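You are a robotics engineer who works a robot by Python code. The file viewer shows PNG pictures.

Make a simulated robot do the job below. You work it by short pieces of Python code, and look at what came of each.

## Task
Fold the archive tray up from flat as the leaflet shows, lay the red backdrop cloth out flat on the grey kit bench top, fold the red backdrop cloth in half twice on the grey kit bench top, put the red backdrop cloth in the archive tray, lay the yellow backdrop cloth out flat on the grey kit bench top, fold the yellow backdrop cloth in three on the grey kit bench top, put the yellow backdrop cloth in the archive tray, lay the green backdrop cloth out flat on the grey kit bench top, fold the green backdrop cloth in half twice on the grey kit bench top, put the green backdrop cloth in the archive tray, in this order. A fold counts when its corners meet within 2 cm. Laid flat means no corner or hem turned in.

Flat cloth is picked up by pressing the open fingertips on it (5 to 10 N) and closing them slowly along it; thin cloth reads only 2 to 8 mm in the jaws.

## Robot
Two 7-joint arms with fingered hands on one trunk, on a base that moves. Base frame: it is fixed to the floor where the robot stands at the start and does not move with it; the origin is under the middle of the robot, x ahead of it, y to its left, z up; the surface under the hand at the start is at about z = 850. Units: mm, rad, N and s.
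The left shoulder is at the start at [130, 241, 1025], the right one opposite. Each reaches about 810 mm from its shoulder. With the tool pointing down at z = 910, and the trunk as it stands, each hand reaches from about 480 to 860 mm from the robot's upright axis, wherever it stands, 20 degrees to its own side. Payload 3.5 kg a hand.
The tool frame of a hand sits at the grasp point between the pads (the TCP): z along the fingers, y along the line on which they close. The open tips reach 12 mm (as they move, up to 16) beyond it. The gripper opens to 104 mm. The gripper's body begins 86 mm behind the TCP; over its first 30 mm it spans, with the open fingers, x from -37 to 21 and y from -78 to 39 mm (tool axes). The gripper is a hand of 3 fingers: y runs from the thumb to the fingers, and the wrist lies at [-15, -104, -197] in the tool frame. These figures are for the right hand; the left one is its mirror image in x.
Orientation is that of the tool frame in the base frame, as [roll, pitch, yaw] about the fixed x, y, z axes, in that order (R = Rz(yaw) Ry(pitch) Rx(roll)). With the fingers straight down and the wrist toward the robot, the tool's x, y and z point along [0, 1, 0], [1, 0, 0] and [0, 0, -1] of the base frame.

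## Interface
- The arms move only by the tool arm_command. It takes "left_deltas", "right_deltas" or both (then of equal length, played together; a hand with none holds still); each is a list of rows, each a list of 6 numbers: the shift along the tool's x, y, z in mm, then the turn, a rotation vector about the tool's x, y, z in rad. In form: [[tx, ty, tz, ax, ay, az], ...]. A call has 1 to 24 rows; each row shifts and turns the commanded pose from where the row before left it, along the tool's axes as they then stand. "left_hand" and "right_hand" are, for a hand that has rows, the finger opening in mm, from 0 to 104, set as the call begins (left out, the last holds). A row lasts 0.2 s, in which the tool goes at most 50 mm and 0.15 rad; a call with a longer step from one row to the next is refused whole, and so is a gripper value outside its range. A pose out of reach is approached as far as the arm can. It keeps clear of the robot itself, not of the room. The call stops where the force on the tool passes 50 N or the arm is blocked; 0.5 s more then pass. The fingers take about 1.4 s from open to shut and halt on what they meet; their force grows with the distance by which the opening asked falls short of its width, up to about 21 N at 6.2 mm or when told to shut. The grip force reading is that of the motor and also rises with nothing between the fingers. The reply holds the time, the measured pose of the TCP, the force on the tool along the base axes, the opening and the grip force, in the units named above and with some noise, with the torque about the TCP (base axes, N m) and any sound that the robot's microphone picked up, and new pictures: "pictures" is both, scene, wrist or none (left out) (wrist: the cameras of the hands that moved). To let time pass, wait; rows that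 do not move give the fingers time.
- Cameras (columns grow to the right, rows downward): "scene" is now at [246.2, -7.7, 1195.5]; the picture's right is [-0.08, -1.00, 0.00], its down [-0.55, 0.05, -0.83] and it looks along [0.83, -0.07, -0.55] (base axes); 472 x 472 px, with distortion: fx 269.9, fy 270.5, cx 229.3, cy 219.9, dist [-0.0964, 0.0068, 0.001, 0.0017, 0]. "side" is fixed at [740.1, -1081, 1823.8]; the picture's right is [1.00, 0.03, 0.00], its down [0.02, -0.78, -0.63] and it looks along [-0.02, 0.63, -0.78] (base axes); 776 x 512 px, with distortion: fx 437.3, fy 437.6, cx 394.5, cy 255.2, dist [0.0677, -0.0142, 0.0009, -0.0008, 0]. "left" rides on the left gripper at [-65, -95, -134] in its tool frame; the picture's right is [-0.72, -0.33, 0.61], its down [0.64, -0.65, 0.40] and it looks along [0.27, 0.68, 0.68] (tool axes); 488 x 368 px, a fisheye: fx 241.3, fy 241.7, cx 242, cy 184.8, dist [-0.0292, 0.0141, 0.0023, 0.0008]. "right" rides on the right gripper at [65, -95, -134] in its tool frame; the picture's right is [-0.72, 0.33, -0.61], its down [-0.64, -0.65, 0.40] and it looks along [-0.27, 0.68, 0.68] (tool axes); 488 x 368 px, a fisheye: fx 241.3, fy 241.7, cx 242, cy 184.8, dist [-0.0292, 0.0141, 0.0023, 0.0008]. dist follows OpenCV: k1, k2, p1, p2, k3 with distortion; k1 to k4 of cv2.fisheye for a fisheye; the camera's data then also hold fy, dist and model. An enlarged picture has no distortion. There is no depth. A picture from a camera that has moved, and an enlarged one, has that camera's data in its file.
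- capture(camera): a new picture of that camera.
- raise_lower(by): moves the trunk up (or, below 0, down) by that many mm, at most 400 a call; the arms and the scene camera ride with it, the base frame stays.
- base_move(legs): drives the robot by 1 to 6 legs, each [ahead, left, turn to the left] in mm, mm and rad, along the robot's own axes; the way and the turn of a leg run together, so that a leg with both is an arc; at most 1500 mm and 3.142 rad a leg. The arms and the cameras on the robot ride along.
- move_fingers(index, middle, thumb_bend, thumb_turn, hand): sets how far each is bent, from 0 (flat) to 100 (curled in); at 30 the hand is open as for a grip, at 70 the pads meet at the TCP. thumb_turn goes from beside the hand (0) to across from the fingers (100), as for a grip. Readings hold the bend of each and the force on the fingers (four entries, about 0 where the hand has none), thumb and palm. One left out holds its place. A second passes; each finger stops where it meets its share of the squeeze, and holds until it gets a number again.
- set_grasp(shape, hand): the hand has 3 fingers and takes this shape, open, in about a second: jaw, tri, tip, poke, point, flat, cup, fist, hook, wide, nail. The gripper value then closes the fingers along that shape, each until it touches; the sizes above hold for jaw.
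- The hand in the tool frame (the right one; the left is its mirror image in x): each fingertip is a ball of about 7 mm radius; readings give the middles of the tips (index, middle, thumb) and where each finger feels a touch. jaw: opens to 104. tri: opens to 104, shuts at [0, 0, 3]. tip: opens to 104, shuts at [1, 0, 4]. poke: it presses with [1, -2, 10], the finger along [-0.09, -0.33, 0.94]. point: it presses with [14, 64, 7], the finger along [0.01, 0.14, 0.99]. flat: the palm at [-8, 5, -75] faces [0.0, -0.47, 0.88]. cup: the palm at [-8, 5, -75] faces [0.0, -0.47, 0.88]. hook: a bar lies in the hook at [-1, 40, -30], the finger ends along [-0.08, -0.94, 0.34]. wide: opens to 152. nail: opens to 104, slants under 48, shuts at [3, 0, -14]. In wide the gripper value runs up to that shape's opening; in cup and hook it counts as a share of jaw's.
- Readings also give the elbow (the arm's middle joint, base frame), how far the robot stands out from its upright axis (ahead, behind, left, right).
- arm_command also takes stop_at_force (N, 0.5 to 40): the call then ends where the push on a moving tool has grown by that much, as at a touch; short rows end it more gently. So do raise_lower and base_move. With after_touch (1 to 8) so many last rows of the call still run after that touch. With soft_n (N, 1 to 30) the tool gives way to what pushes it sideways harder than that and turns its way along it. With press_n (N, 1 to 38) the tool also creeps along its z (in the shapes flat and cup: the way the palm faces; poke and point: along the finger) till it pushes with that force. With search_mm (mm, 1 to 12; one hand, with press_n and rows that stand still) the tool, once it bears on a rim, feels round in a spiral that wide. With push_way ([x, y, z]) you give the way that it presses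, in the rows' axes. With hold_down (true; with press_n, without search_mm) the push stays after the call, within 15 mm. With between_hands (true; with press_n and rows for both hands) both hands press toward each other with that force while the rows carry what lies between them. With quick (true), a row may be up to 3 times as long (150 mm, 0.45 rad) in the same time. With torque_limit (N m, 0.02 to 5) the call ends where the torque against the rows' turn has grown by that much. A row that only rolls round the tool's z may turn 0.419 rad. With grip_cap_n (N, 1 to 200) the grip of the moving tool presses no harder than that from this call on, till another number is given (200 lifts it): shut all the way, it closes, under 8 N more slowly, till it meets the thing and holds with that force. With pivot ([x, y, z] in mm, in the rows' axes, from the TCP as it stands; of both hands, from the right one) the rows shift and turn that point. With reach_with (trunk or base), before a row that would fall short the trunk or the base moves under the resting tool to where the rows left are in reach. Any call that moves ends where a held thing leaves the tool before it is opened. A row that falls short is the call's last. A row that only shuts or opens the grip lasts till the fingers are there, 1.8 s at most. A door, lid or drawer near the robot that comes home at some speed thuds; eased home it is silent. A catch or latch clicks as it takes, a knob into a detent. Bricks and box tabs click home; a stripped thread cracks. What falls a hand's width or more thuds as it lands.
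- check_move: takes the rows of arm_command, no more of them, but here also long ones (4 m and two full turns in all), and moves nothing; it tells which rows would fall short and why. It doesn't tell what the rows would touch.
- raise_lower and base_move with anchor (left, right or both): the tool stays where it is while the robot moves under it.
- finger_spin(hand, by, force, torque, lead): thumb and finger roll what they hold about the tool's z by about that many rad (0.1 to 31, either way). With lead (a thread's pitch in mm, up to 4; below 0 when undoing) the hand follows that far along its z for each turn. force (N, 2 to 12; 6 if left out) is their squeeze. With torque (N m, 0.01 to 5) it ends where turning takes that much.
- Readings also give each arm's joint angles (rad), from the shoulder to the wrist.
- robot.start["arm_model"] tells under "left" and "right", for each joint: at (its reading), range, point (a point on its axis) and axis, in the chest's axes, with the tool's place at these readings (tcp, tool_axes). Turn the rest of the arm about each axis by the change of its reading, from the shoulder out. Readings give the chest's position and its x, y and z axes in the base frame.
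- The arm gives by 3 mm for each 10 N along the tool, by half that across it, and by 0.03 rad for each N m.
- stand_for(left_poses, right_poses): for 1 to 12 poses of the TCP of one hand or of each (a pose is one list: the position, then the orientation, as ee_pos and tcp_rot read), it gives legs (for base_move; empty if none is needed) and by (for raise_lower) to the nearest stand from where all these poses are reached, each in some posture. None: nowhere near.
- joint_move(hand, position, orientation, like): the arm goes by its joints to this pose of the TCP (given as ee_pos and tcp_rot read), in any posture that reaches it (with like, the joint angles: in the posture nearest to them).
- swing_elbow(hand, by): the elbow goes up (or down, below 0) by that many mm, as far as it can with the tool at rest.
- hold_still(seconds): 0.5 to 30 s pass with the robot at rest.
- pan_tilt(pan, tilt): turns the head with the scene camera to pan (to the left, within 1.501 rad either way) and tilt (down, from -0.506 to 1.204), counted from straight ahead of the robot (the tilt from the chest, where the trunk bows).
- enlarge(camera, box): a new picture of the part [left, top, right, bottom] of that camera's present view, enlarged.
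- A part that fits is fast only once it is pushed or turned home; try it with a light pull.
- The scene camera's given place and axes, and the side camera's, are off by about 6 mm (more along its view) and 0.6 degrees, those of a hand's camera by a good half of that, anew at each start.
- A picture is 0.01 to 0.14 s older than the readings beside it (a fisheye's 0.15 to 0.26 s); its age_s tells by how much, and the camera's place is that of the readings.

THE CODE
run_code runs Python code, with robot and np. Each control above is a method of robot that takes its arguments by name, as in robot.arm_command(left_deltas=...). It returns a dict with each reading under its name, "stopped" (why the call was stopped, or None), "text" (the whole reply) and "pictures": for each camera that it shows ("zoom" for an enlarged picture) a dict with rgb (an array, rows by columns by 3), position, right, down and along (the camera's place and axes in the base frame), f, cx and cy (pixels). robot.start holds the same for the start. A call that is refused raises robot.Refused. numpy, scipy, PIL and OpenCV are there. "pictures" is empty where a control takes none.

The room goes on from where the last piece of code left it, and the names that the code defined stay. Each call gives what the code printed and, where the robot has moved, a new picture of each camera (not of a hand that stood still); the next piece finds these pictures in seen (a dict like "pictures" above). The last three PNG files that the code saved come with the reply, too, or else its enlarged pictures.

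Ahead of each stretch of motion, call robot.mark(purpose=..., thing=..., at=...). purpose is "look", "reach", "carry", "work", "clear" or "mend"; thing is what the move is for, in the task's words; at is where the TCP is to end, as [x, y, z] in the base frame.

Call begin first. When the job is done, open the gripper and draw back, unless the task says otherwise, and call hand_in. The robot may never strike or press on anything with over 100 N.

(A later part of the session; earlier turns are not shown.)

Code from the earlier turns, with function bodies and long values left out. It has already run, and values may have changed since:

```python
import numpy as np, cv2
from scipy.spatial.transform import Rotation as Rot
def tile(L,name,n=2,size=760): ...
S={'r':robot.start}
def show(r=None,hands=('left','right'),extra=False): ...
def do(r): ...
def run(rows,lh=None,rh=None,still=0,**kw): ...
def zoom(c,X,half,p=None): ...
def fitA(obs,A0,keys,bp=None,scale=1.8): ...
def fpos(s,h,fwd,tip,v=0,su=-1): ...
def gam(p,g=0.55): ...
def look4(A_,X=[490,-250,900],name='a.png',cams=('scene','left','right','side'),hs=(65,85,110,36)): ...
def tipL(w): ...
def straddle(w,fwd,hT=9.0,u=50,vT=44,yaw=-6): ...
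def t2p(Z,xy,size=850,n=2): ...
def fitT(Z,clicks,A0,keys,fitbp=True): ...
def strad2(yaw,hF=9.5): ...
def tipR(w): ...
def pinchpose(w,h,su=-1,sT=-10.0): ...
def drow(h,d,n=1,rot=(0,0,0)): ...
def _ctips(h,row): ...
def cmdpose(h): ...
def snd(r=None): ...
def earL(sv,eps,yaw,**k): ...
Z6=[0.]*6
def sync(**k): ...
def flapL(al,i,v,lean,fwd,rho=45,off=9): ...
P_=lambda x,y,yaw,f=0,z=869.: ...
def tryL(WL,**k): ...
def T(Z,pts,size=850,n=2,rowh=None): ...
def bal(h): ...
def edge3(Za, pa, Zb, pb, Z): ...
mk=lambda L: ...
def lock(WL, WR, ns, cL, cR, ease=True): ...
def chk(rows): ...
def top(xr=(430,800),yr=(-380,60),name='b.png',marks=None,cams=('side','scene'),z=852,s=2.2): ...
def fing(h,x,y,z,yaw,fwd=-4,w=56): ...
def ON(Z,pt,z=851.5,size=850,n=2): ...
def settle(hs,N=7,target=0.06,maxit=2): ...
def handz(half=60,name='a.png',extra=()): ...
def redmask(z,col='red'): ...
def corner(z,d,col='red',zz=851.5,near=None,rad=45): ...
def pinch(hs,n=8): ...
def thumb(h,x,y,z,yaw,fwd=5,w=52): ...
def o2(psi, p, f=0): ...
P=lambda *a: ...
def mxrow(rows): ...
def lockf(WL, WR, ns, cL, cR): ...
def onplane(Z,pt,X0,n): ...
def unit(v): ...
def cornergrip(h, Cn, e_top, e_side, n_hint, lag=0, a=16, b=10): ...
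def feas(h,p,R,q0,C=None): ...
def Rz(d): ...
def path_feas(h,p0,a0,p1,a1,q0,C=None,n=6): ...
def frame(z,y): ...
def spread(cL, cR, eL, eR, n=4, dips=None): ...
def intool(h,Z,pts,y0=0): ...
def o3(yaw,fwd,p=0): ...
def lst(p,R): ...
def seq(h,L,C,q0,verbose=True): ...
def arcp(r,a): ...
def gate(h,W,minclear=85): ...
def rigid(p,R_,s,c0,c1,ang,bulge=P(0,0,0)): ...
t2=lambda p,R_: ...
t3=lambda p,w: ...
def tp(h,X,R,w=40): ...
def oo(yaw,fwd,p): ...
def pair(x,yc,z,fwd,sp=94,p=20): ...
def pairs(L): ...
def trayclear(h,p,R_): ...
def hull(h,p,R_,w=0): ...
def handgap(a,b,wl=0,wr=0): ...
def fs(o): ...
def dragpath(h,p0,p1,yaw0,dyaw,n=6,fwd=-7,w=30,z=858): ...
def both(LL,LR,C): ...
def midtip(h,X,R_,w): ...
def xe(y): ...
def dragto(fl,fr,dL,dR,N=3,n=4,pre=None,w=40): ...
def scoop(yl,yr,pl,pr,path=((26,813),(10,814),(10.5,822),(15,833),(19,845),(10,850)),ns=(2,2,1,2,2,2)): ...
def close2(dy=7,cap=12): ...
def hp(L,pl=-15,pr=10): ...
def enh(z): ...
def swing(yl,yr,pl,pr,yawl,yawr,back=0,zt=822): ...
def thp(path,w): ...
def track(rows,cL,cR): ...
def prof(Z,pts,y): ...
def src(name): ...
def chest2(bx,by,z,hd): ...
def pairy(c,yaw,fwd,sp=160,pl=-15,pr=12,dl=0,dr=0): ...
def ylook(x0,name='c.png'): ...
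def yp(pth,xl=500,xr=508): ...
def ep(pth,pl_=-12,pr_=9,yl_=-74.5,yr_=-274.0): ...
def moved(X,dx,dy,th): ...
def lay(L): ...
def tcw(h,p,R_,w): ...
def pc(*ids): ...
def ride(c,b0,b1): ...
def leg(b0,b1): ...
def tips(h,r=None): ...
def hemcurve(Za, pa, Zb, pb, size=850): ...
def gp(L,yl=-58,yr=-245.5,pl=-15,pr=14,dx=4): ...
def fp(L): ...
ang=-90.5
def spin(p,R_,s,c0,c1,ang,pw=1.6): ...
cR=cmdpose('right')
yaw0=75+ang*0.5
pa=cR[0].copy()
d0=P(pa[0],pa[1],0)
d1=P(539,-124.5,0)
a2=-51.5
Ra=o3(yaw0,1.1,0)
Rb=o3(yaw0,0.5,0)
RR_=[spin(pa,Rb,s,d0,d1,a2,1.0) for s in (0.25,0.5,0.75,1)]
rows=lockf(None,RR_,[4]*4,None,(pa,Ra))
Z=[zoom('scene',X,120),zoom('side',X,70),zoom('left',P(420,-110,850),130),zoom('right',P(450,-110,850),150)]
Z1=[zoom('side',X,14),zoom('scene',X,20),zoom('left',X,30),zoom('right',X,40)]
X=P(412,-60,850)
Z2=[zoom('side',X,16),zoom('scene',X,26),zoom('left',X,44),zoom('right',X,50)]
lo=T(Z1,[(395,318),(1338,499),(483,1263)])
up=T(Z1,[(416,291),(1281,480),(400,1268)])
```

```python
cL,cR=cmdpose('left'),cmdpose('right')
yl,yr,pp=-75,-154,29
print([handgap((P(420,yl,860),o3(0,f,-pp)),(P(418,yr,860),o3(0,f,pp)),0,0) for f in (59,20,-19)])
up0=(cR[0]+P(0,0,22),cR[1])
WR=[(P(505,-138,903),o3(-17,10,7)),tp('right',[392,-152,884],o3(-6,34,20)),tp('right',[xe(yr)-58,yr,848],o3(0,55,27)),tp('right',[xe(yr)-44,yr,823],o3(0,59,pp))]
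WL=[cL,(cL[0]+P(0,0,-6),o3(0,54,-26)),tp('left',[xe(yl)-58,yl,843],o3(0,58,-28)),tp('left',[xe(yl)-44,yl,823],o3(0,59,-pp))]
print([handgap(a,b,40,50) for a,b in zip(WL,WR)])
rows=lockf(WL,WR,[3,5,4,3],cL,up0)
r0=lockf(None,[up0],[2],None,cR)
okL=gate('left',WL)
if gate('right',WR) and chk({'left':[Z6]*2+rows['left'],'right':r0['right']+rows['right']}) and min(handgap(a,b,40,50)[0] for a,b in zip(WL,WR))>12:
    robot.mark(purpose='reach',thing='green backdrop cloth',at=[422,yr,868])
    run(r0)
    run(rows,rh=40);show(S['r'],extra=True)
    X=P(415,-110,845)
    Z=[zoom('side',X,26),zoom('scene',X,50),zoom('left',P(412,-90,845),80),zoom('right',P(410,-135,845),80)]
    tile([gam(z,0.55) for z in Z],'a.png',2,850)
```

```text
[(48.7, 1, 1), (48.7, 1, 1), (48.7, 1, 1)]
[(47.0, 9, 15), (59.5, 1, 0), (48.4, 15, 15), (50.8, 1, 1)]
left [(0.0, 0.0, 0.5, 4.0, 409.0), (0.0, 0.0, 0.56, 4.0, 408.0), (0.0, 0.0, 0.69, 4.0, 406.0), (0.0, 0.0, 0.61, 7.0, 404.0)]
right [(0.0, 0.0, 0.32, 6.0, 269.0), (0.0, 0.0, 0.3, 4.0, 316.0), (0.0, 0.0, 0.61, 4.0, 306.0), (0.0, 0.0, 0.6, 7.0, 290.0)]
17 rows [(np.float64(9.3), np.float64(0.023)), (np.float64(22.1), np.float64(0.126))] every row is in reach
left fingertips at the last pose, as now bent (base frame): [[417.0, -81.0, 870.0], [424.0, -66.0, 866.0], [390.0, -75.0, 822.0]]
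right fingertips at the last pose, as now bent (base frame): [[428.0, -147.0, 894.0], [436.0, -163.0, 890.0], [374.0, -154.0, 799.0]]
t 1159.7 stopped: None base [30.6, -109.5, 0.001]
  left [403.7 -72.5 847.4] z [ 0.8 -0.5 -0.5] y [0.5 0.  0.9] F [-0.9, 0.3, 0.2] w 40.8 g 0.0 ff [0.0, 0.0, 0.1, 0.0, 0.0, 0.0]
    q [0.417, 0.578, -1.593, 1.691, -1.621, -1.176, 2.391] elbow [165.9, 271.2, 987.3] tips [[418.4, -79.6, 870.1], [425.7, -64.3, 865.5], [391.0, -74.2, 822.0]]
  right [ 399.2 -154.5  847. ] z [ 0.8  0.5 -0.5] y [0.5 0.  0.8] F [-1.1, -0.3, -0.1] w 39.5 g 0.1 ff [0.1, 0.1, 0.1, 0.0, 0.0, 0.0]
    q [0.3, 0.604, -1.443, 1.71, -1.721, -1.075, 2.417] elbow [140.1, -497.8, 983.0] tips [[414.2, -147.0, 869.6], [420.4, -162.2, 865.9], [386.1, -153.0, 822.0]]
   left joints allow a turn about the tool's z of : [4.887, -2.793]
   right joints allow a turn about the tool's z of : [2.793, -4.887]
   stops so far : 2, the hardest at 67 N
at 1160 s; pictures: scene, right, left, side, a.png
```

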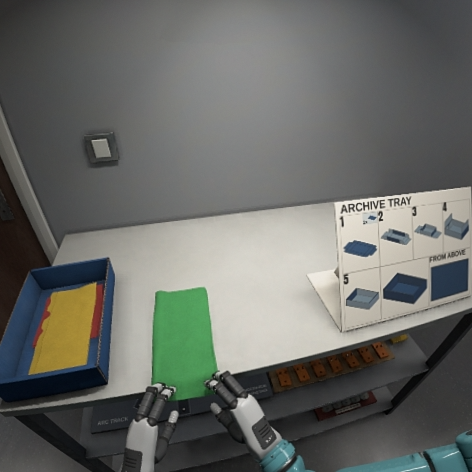

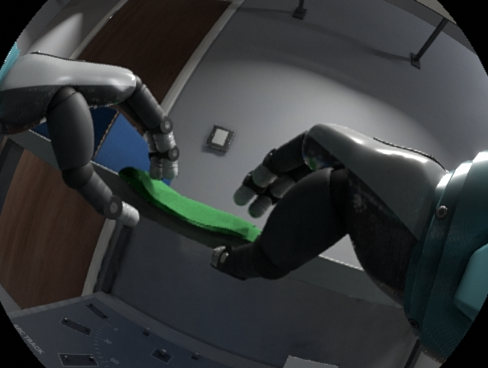

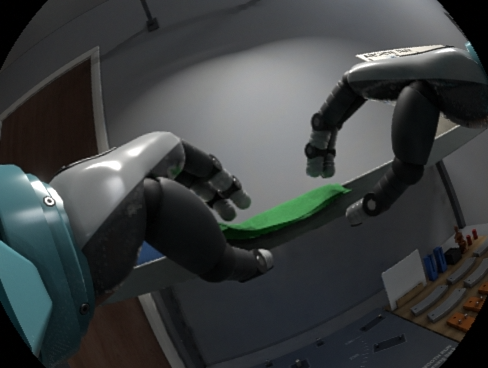

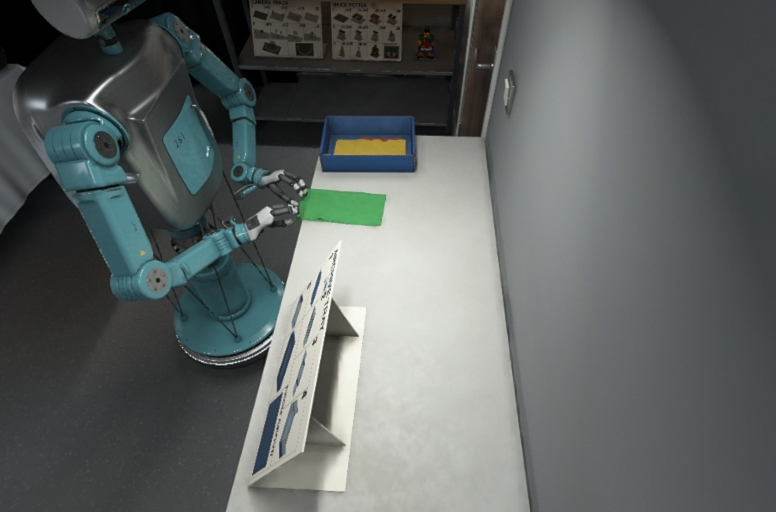

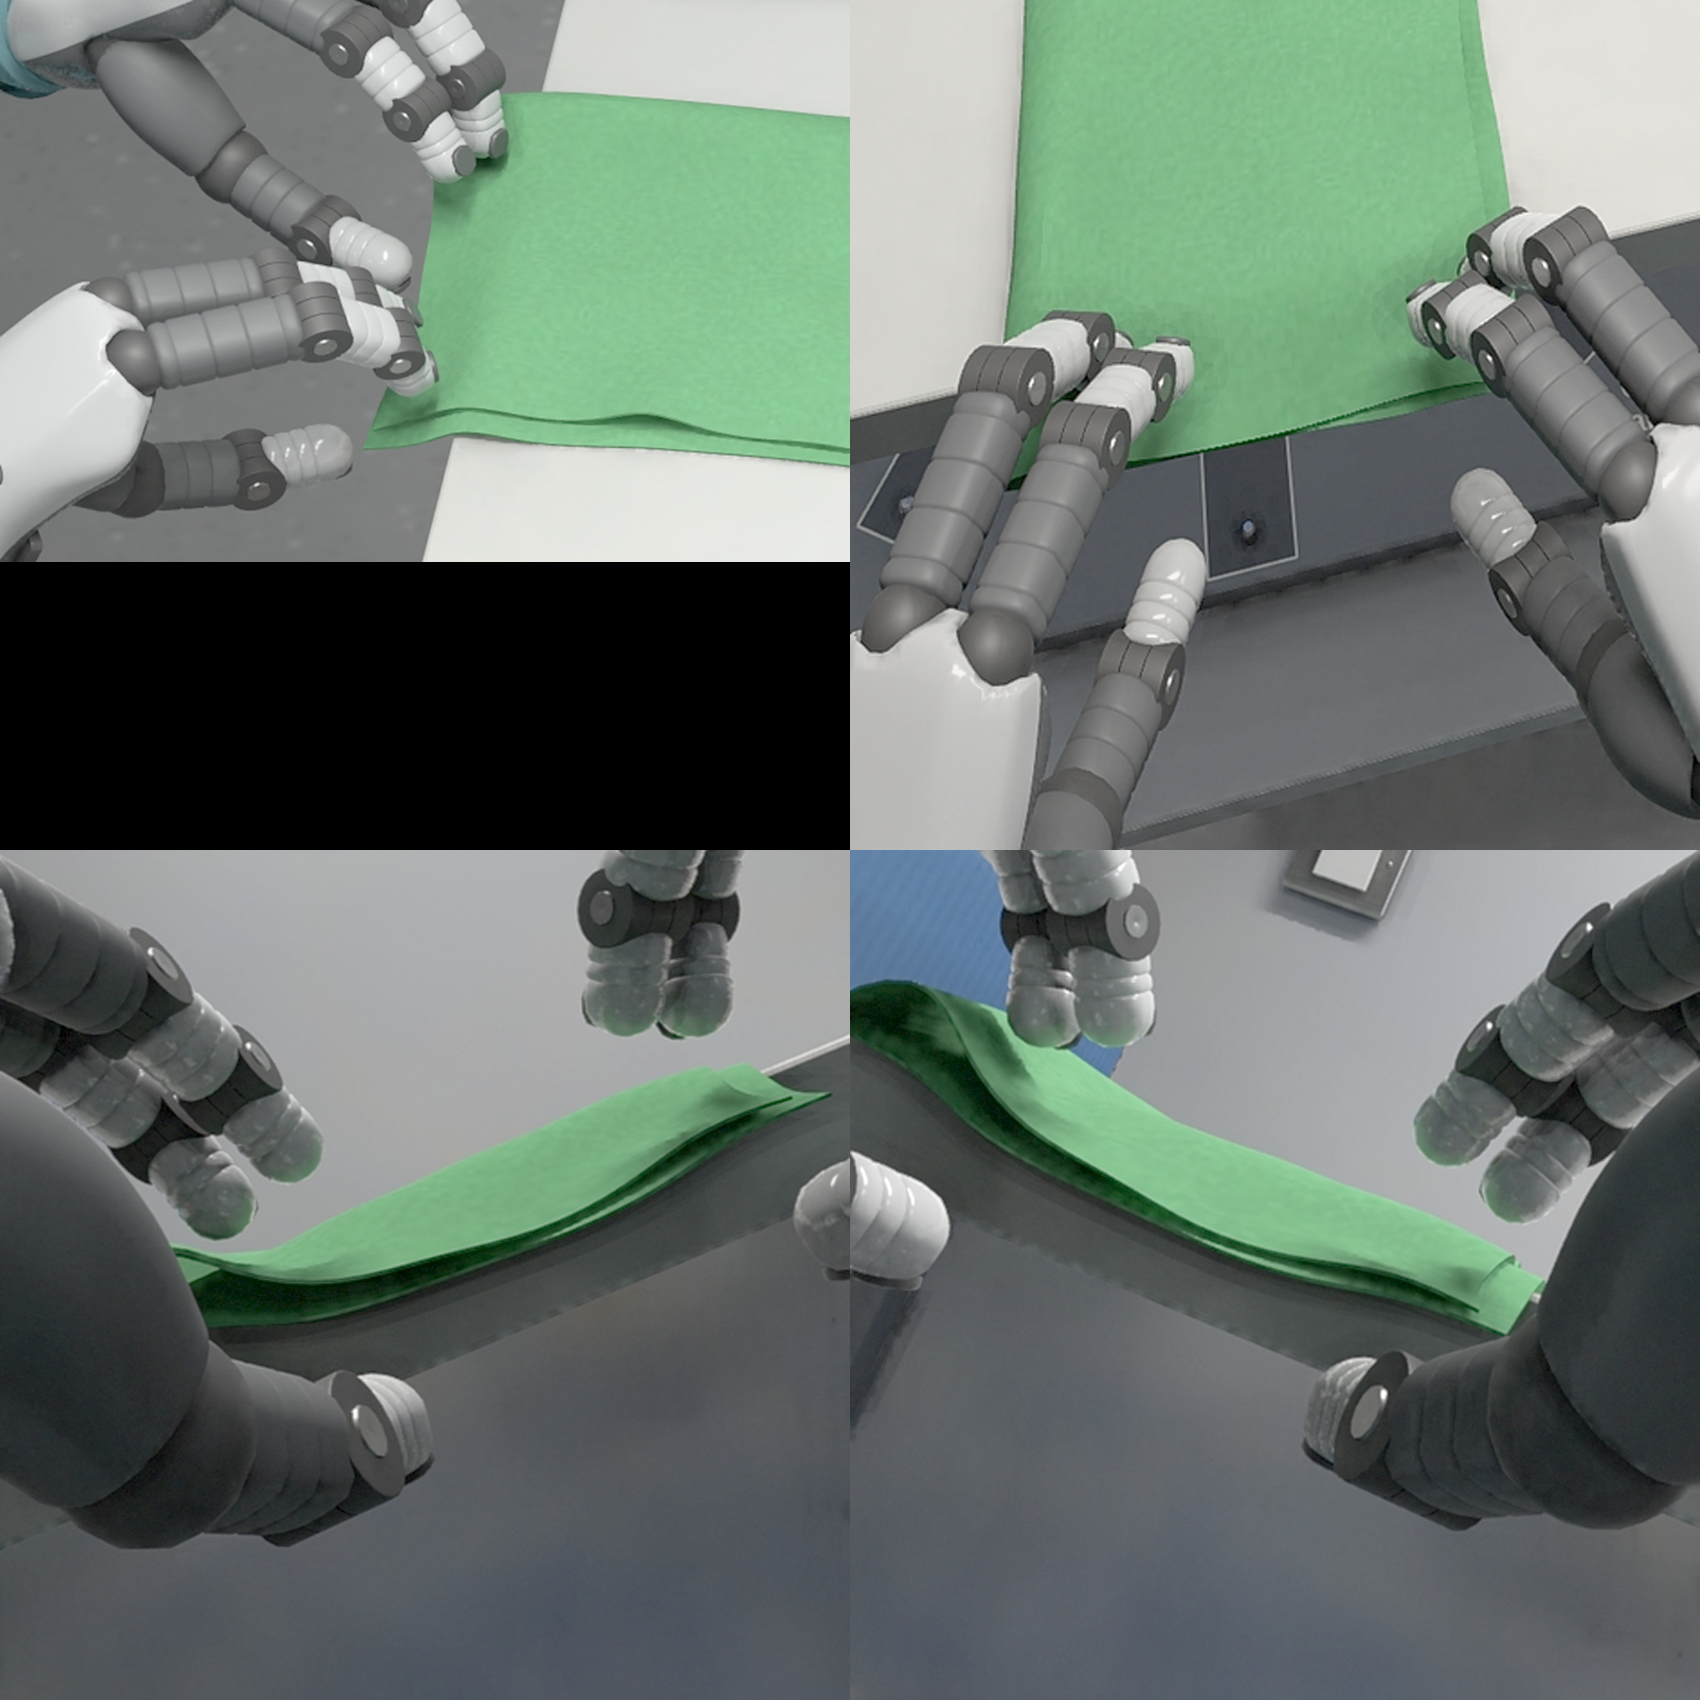

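```python
cL,cR=cmdpose('left'),cmdpose('right')
path=((29,824.5),(14,828),(12.5,836),(13,846),(12.5,853.5))
WL=[tp('left',[xe(yl)-d,yl,z],o3(0,59,-pp),46) for d,z in path];WR=[tp('right',[xe(yr)-d+1.5,yr,z],o3(0,59,pp),46) for d,z in path]
rows=lockf(WL,WR,[2,2,1,1,1],cL,cR)
if chk(rows):
    run(rows,lh=46,rh=46,stop_at_force=8);show(S['r'],extra=True)
    X=P(420,-110,858)
    Z=[zoom('side',X,26),zoom('scene',X,50),zoom('left',P(415,-95,860),90),zoom('right',P(415,-125,860),90)]
    tile([gam(z,0.55) for z in Z],'a.png',2,850)
```

```text
7 rows [(np.float64(10.0), np.float64(0.0)), (np.float64(10.0), np.float64(0.0))] every row is in reach
left fingertips at the last pose, as now bent (base frame): [[450.0, -82.0, 903.0], [457.0, -67.0, 899.0], [424.0, -76.0, 855.0]]
right fingertips at the last pose, as now bent (base frame): [[450.0, -148.0, 904.0], [457.0, -163.0, 900.0], [423.0, -154.0, 856.0]]
t 1162.5 stopped: None base [30.6, -109.5, 0.001]
  left [436.  -73.4 880.8] z [ 0.8 -0.5 -0.5] y [0.5 0.  0.9] F [-0.1, 0.2, -0.1] w 45.3 g 0.0 ff [0.1, 0.0, 0.0, 0.0, 0.0, 0.0]
    q [0.476, 0.611, -1.532, 1.785, -1.531, -1.089, 2.323] elbow [182.4, 281.0, 997.8] tips [[452.0, -79.8, 906.2], [458.6, -66.5, 902.1], [422.4, -75.5, 852.9]]
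  right [ 435.7 -156.   880.5] z [ 0.8  0.5 -0.5] y [0.5 0.  0.9] F [0.8, -0.9, -0.3] w 44.6 g 0.0 ff [0.1, 0.0, 0.0, 0.1, 0.0, 0.0]
    q [0.358, 0.63, -1.379, 1.796, -1.62, -0.984, 2.344] elbow [153.3, -505.4, 989.0] tips [[451.8, -148.5, 905.9], [458.8, -164.5, 901.8], [421.5, -154.7, 852.1]]
   left joints allow a turn about the tool's z of : [5.061, -2.618]
   right joints allow a turn about the tool's z of : [2.443, -4.887]
   stops so far : 2, the hardest at 67 N
at 1163 s; pictures: scene, right, left, side, a.png
```

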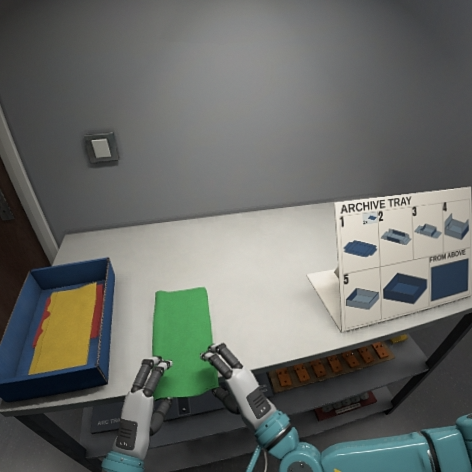

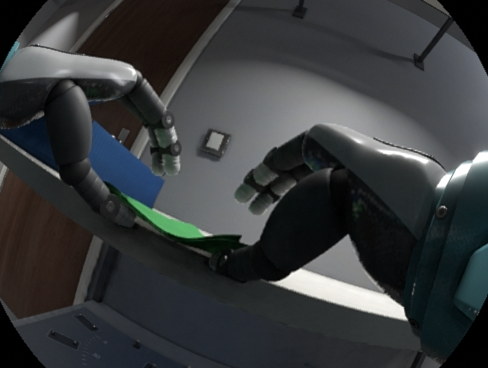

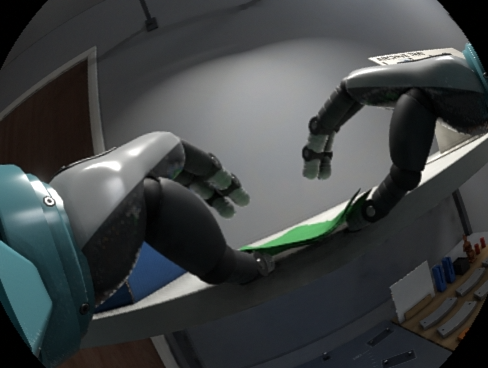

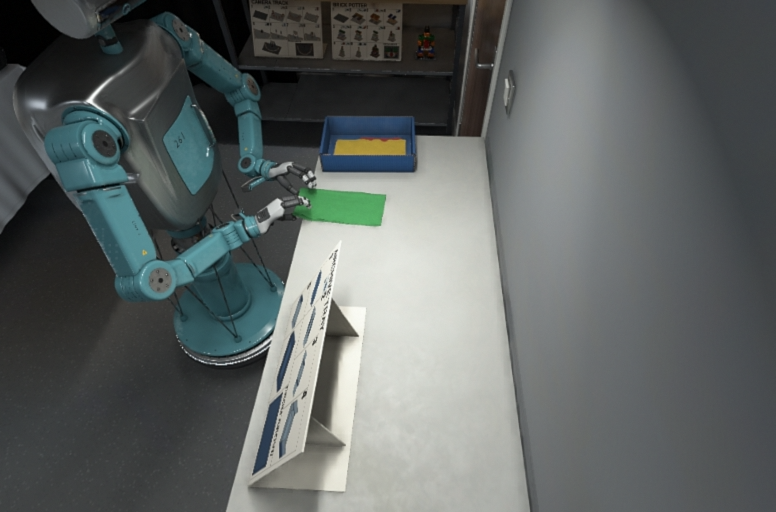

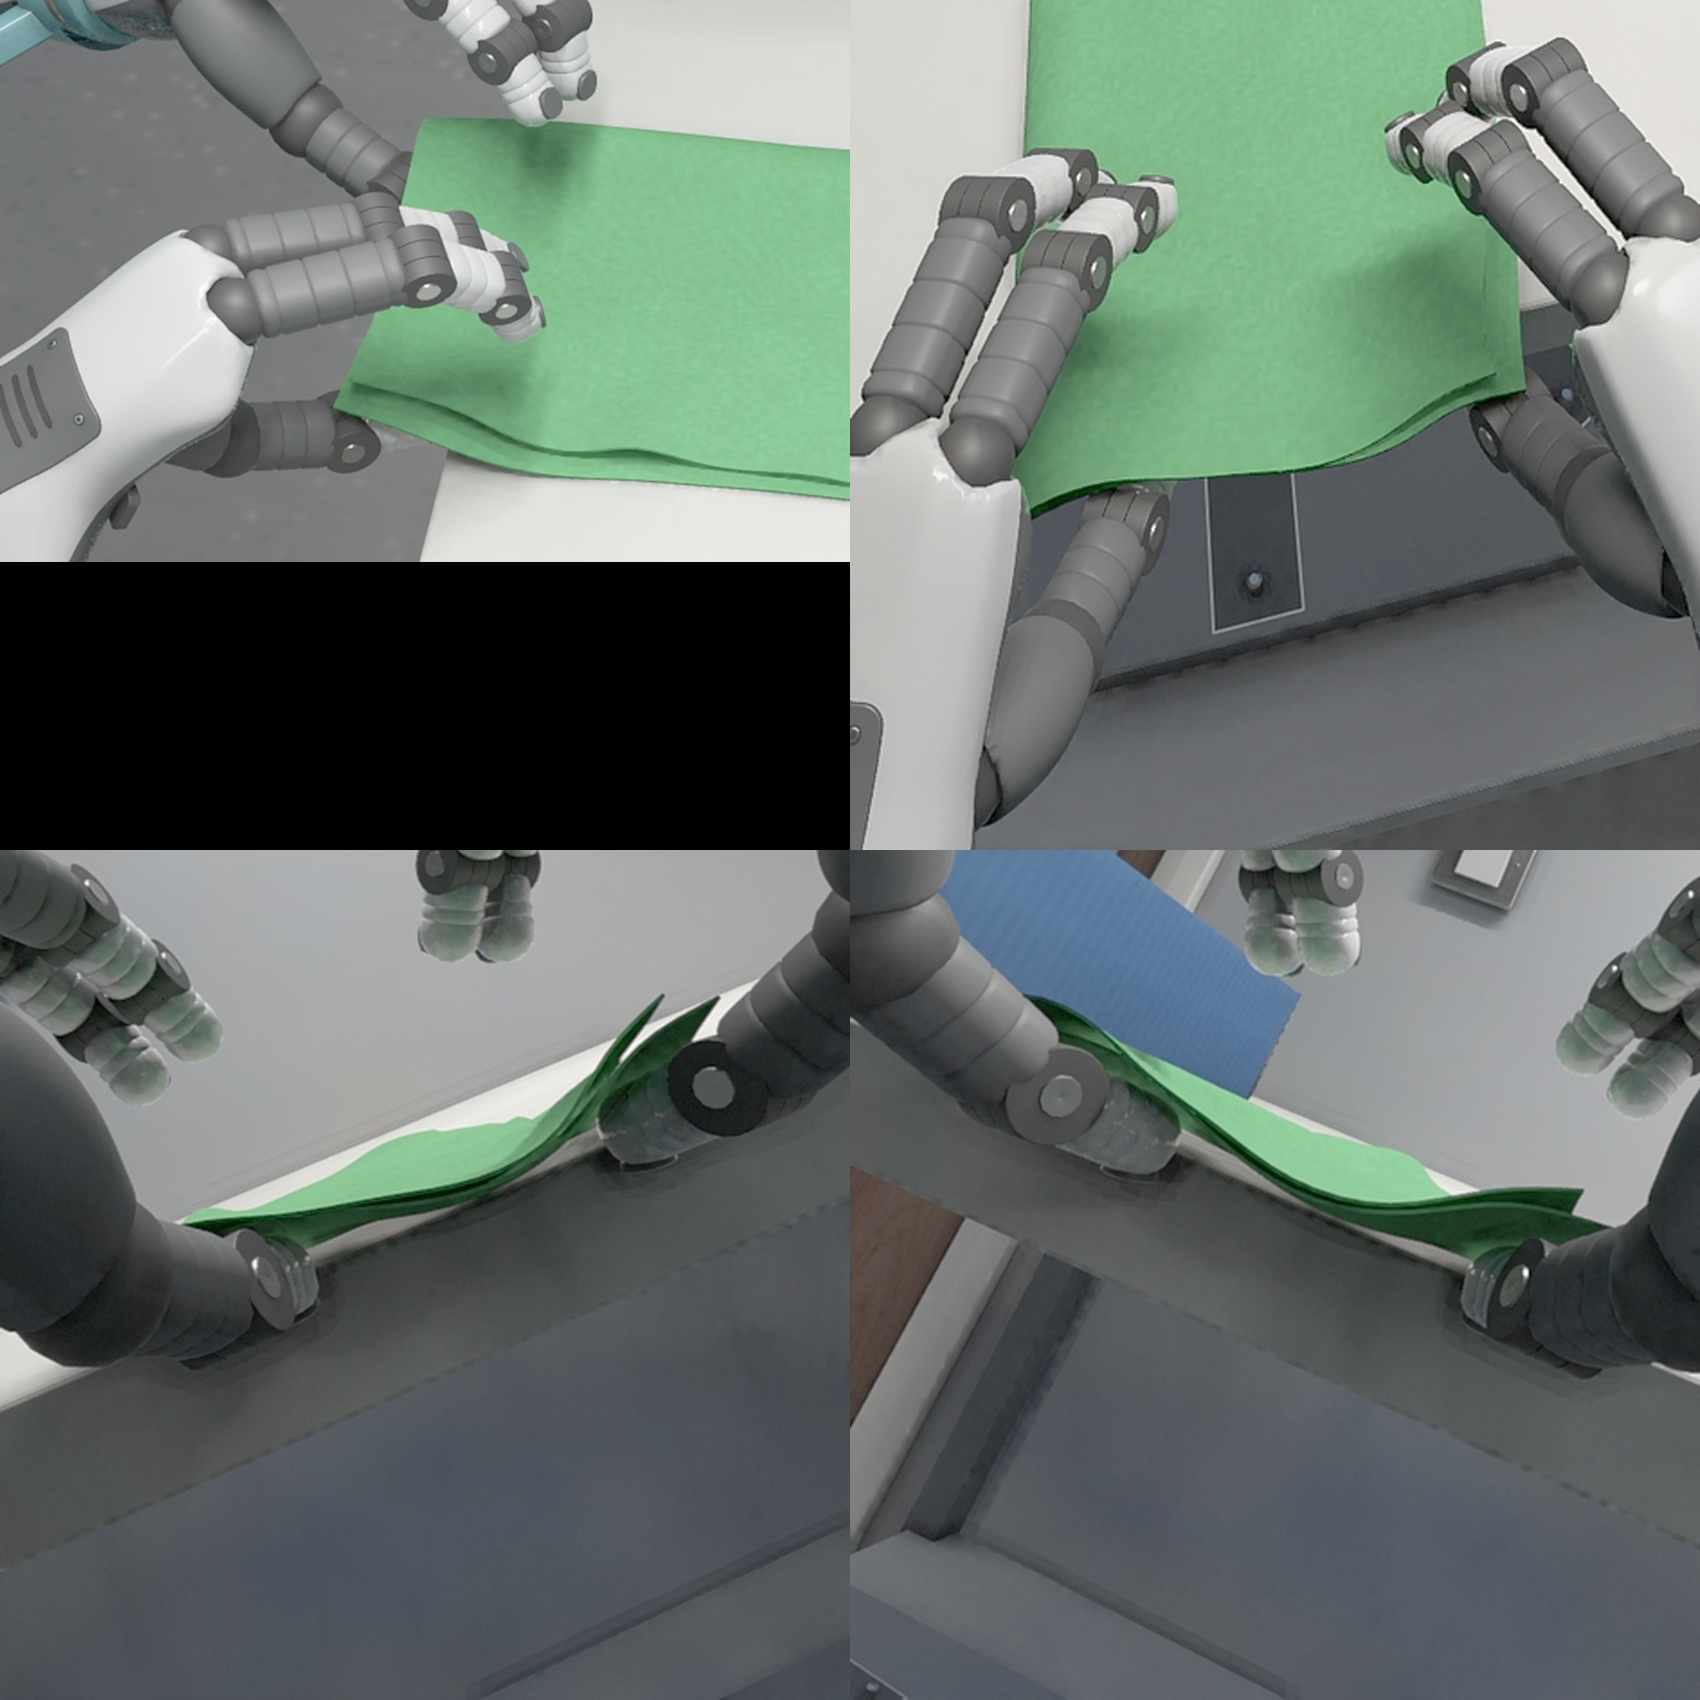

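```python
d=-10*P(0.515,0,0.857)+P(-3,0,0)
do(robot.arm_command(left_deltas=drow('left',d*0.55)+drow('left',d*0.45)+[Z6]*6,right_deltas=drow('right',d*0.55)+drow('right',d*0.45)+[Z6]*6,left_hand=0,right_hand=0,grip_cap_n=9));show(S['r'],extra=True)
X=P(420,-110,868)
Z=[zoom('side',X,26),zoom('scene',X,50),zoom('left',P(415,-105,868),90),zoom('right',P(415,-115,868),90)]
tile([gam(z,0.55) for z in Z],'a.png',2,850)
ZZ=top((380,730),(-300,50),s=2.4)
```

```text
t 1164.6 stopped: None base [30.6, -109.5, 0.001]
  left [429.4 -74.3 871.7] z [ 0.8 -0.5 -0.5] y [0.5 0.  0.9] F [0.6, 0.3, 0.5] w 0.0 g 4.4 ff [0.0, 0.0, 0.0, 0.0, 0.0, 0.1]
    q [0.478, 0.602, -1.566, 1.761, -1.546, -1.121, 2.344] elbow [184.4, 278.6, 994.8] tips [[431.7, -81.2, 874.3], [440.9, -66.5, 869.7], [426.8, -76.4, 861.2]]
  right [ 427.6 -154.5  872.6] z [ 0.8  0.5 -0.5] y [0.5 0.  0.9] F [-0.7, 0.7, 0.0] w 0.0 g 7.6 ff [0.0, 0.0, 0.0, 0.0, 0.0, 0.0]
    q [0.34, 0.623, -1.393, 1.777, -1.651, -1.005, 2.361] elbow [148.7, -504.5, 989.3] tips [[430.2, -147.5, 874.9], [436.5, -161.7, 869.0], [425.4, -153.2, 861.8]]
   left_mean force : [0.22, -0.02, -0.09]
   right_mean force : [-0.18, -0.15, 0.06]
   left joints allow a turn about the tool's z of : [4.887, -2.618]
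   right joints allow a turn about the tool's z of : [2.443, -4.887]
   stops so far : 2, the hardest at 67 N
at 1165 s; pictures: scene, right, left, side, a.png, b.png
```

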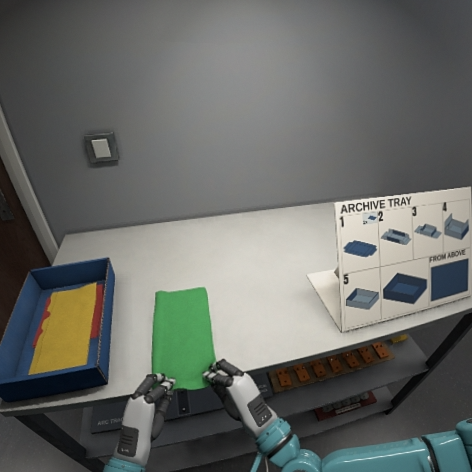

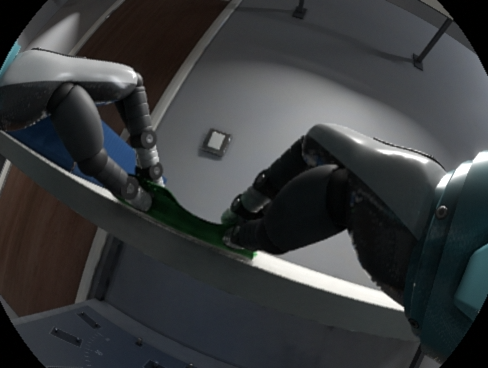

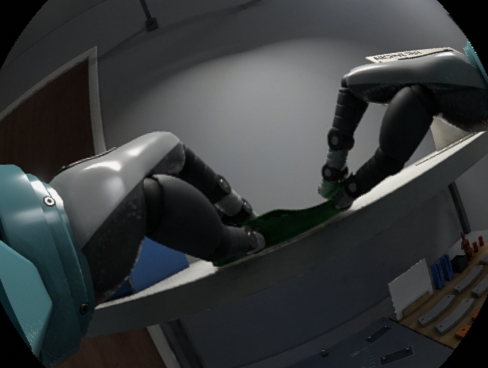

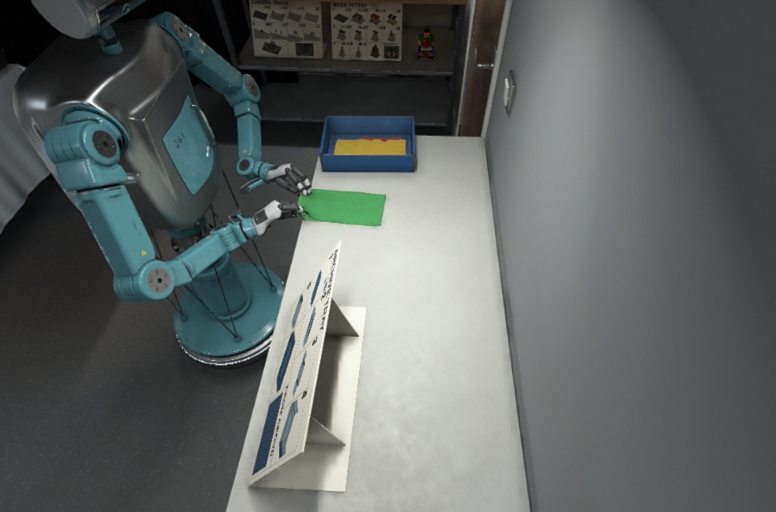

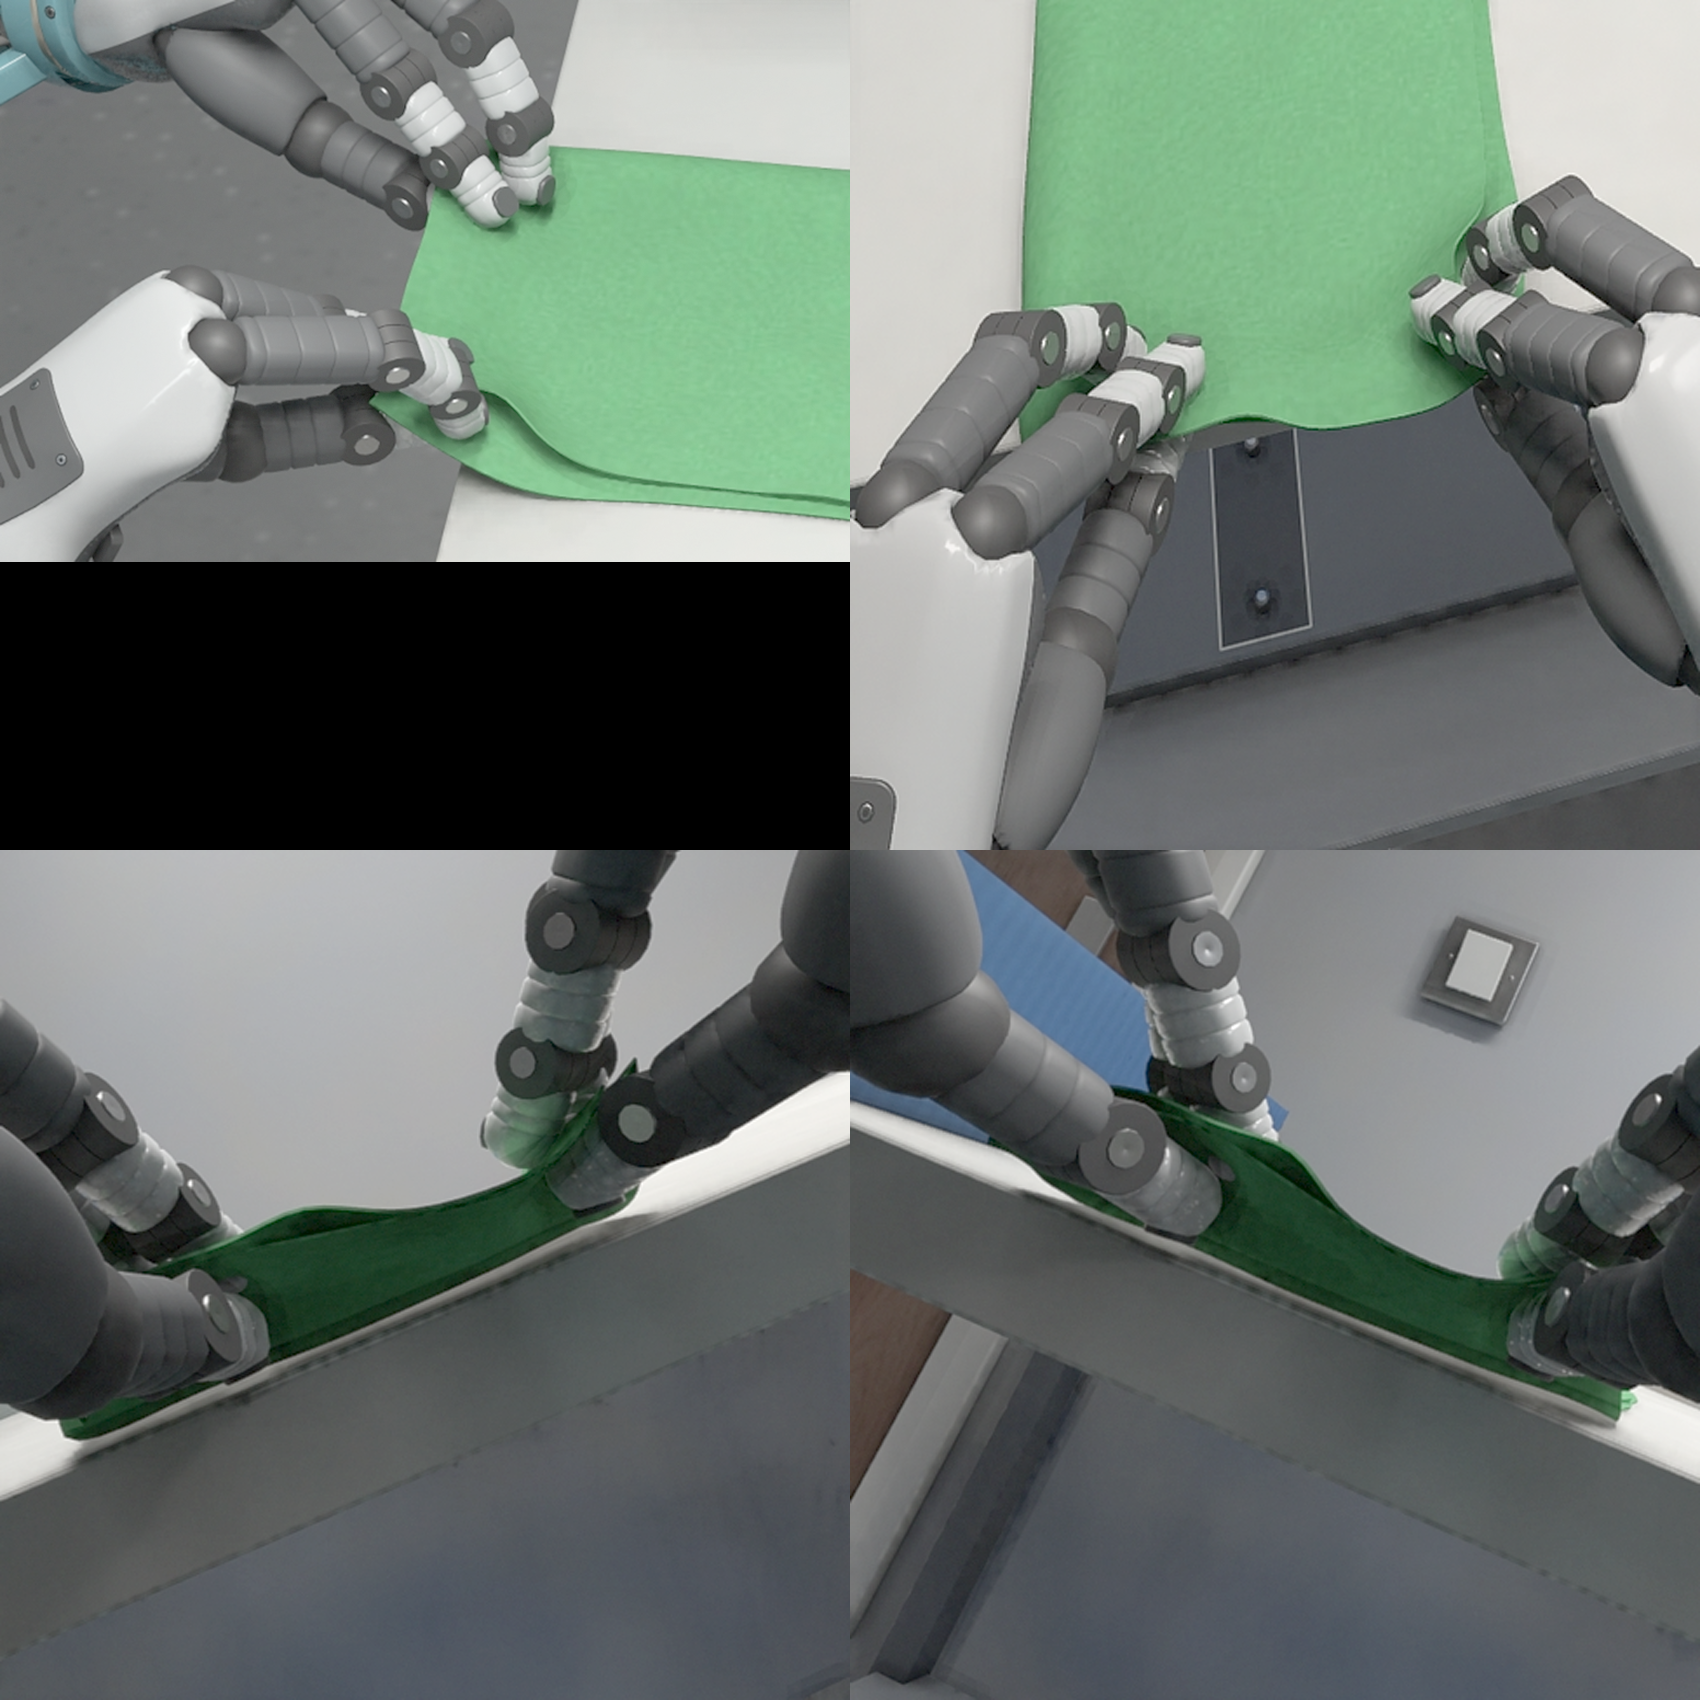

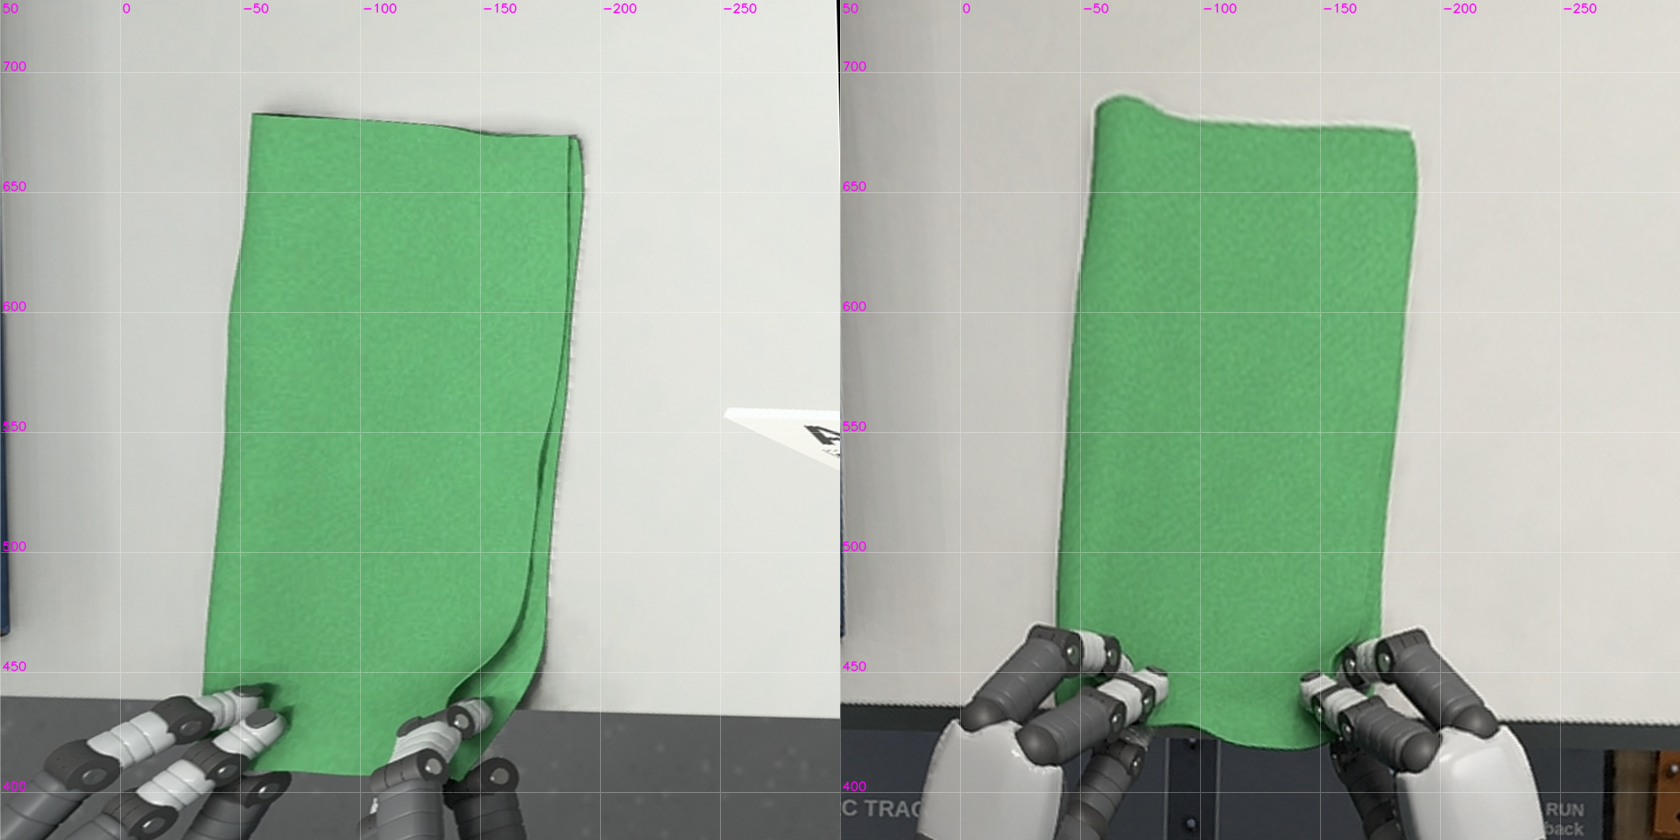

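```python
cL,cR=cmdpose('left'),cmdpose('right')
ua=Rz(-4)@P(1,0,0);va=Rz(-4)@P(0,1,0)
F2={'left':(cL[0].copy(),cL[1].copy()),'right':(cR[0].copy(),cR[1].copy())}
smid=550.2
def f2(L,dt=0,ds=0,dyaw=0):
    out={}
    for h in F2:
        p0,R_=F2[h];Lh=smid-p0@ua;t=p0@va+(-0.5 if h=='left' else 0.5)+dt;k=Lh/115.0
        out[h]=[((smid+ds+dx*k)*ua+t*va+P(0,0,851+21+(dz-21)*k),Rz(dyaw)@Rot.from_rotvec(va*np.radians(59-f)).as_matrix()@R_) for dx,dz,f in L]
    return out['left'],out['right']
print(smid-cL[0]@ua,smid-cR[0]@ua)
full=[(-101,48,50),(-76,76,38),(-42,98,22),(-5,108,6),(40,105,-9),(57,94,-12),(74,74,-15),(87,49,-18),(94,26,-19)]
WL,WR=f2(full);gate('left',WL);gate('right',WR);print(WL[-1][0],WR[-1][0])
chk(lockf(WL,WR,[2]*9,cL,cR))
WL,WR=f2(full[:3])
rows=lockf(WL,WR,[4,4,4],cL,cR)
if chk(rows):
    robot.mark(purpose='work',thing='green backdrop cloth',at=[640,-170,877])
    run(rows,still=1);show(S['r'])
    X=P(570,-110,885)
    Z=[zoom('side',X,42),zoom('scene',X,85),zoom('left',P(530,-110,880),130),zoom('right',P(530,-110,880),130)]
    tile([gam(z,0.55) for z in Z],'a.png',2,850)
    ZZ=top((380,730),(-300,50),s=2.4)
```

```text
118.77298298279896 112.77164081830091
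left [(0.0, 0.0, 0.54, 4.0, 400.0), (0.0, 0.0, 0.38, 4.0, 398.0), (0.0, 0.0, 0.37, 4.0, 395.0), (0.0, 0.0, 0.57, 4.0, 392.0), (0.0, 0.0, 0.86, 2.0, 393.0), (0.0, 0.0, 0.8, 2.0, 396.0), (0.0, 0.0, 0.71, 2.0, 400.0), (0.0, 0.0, 0.61, 2.0, 407.0), (0.0, 0.0, 0.54, 2.0, 413.0)]
right [(0.0, 0.0, 0.54, 4.0, 283.0), (0.0, 0.0, 0.38, 4.0, 274.0), (0.0, 0.0, 0.36, 4.0, 255.0), (0.0, 0.0, 0.51, 4.0, 230.0), (0.0, 0.0, 0.85, 4.0, 194.0), (0.0, 0.0, 0.96, 2.0, 182.0), (0.0, 0.0, 0.89, 2.0, 169.0), (0.0, 0.0, 0.81, 2.0, 160.0), (0.0, 0.0, 0.75, 2.0, 157.0)]
[642.6 -89.8 877.2] [ 632.1 -169.8  876.9]
19 rows [(np.float64(24.4), np.float64(0.139)), (np.float64(23.2), np.float64(0.139))] every row is in reach
left fingertips at the last pose, as now bent (base frame): [[645.0, -97.0, 876.0], [643.0, -81.0, 868.0], [631.0, -91.0, 878.0]]
right fingertips at the last pose, as now bent (base frame): [[635.0, -161.0, 875.0], [630.0, -176.0, 866.0], [622.0, -169.0, 874.0]]
12 rows [(np.float64(11.0), np.float64(0.077)), (np.float64(10.4), np.float64(0.077))] every row is in reach
left fingertips at the last pose, as now bent (base frame): [[506.0, -87.0, 953.0], [510.0, -72.0, 944.0], [494.0, -82.0, 945.0]]
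right fingertips at the last pose, as now bent (base frame): [[502.0, -152.0, 947.0], [504.0, -167.0, 939.0], [493.0, -160.0, 939.0]]
t 1168.3 stopped: None base [30.6, -109.5, 0.001]
  left [503.6 -79.7 951. ] z [ 0.3 -0.5 -0.8] y [ 0.9 -0.   0.4] F [0.3, -0.6, 0.5] w 0.0 g 9.2 ff [0.1, 0.0, 0.0, 0.1, 0.1, 0.1]
  right [ 498.6 -160.2  946. ] z [ 0.3  0.5 -0.8] y [ 0.9 -0.   0.4] F [-0.1, -0.3, -0.3] w 0.0 g 8.9 ff [0.0, 0.0, 0.0, 0.1, 0.1, 0.1]
   left joints allow a turn about the tool's z of : [5.76, -1.745]
   right joints allow a turn about the tool's z of : [1.396, -5.76]
   stops so far : 2, the hardest at 67 N
at 1168 s; pictures: scene, right, left, side, a.png, b.png
```

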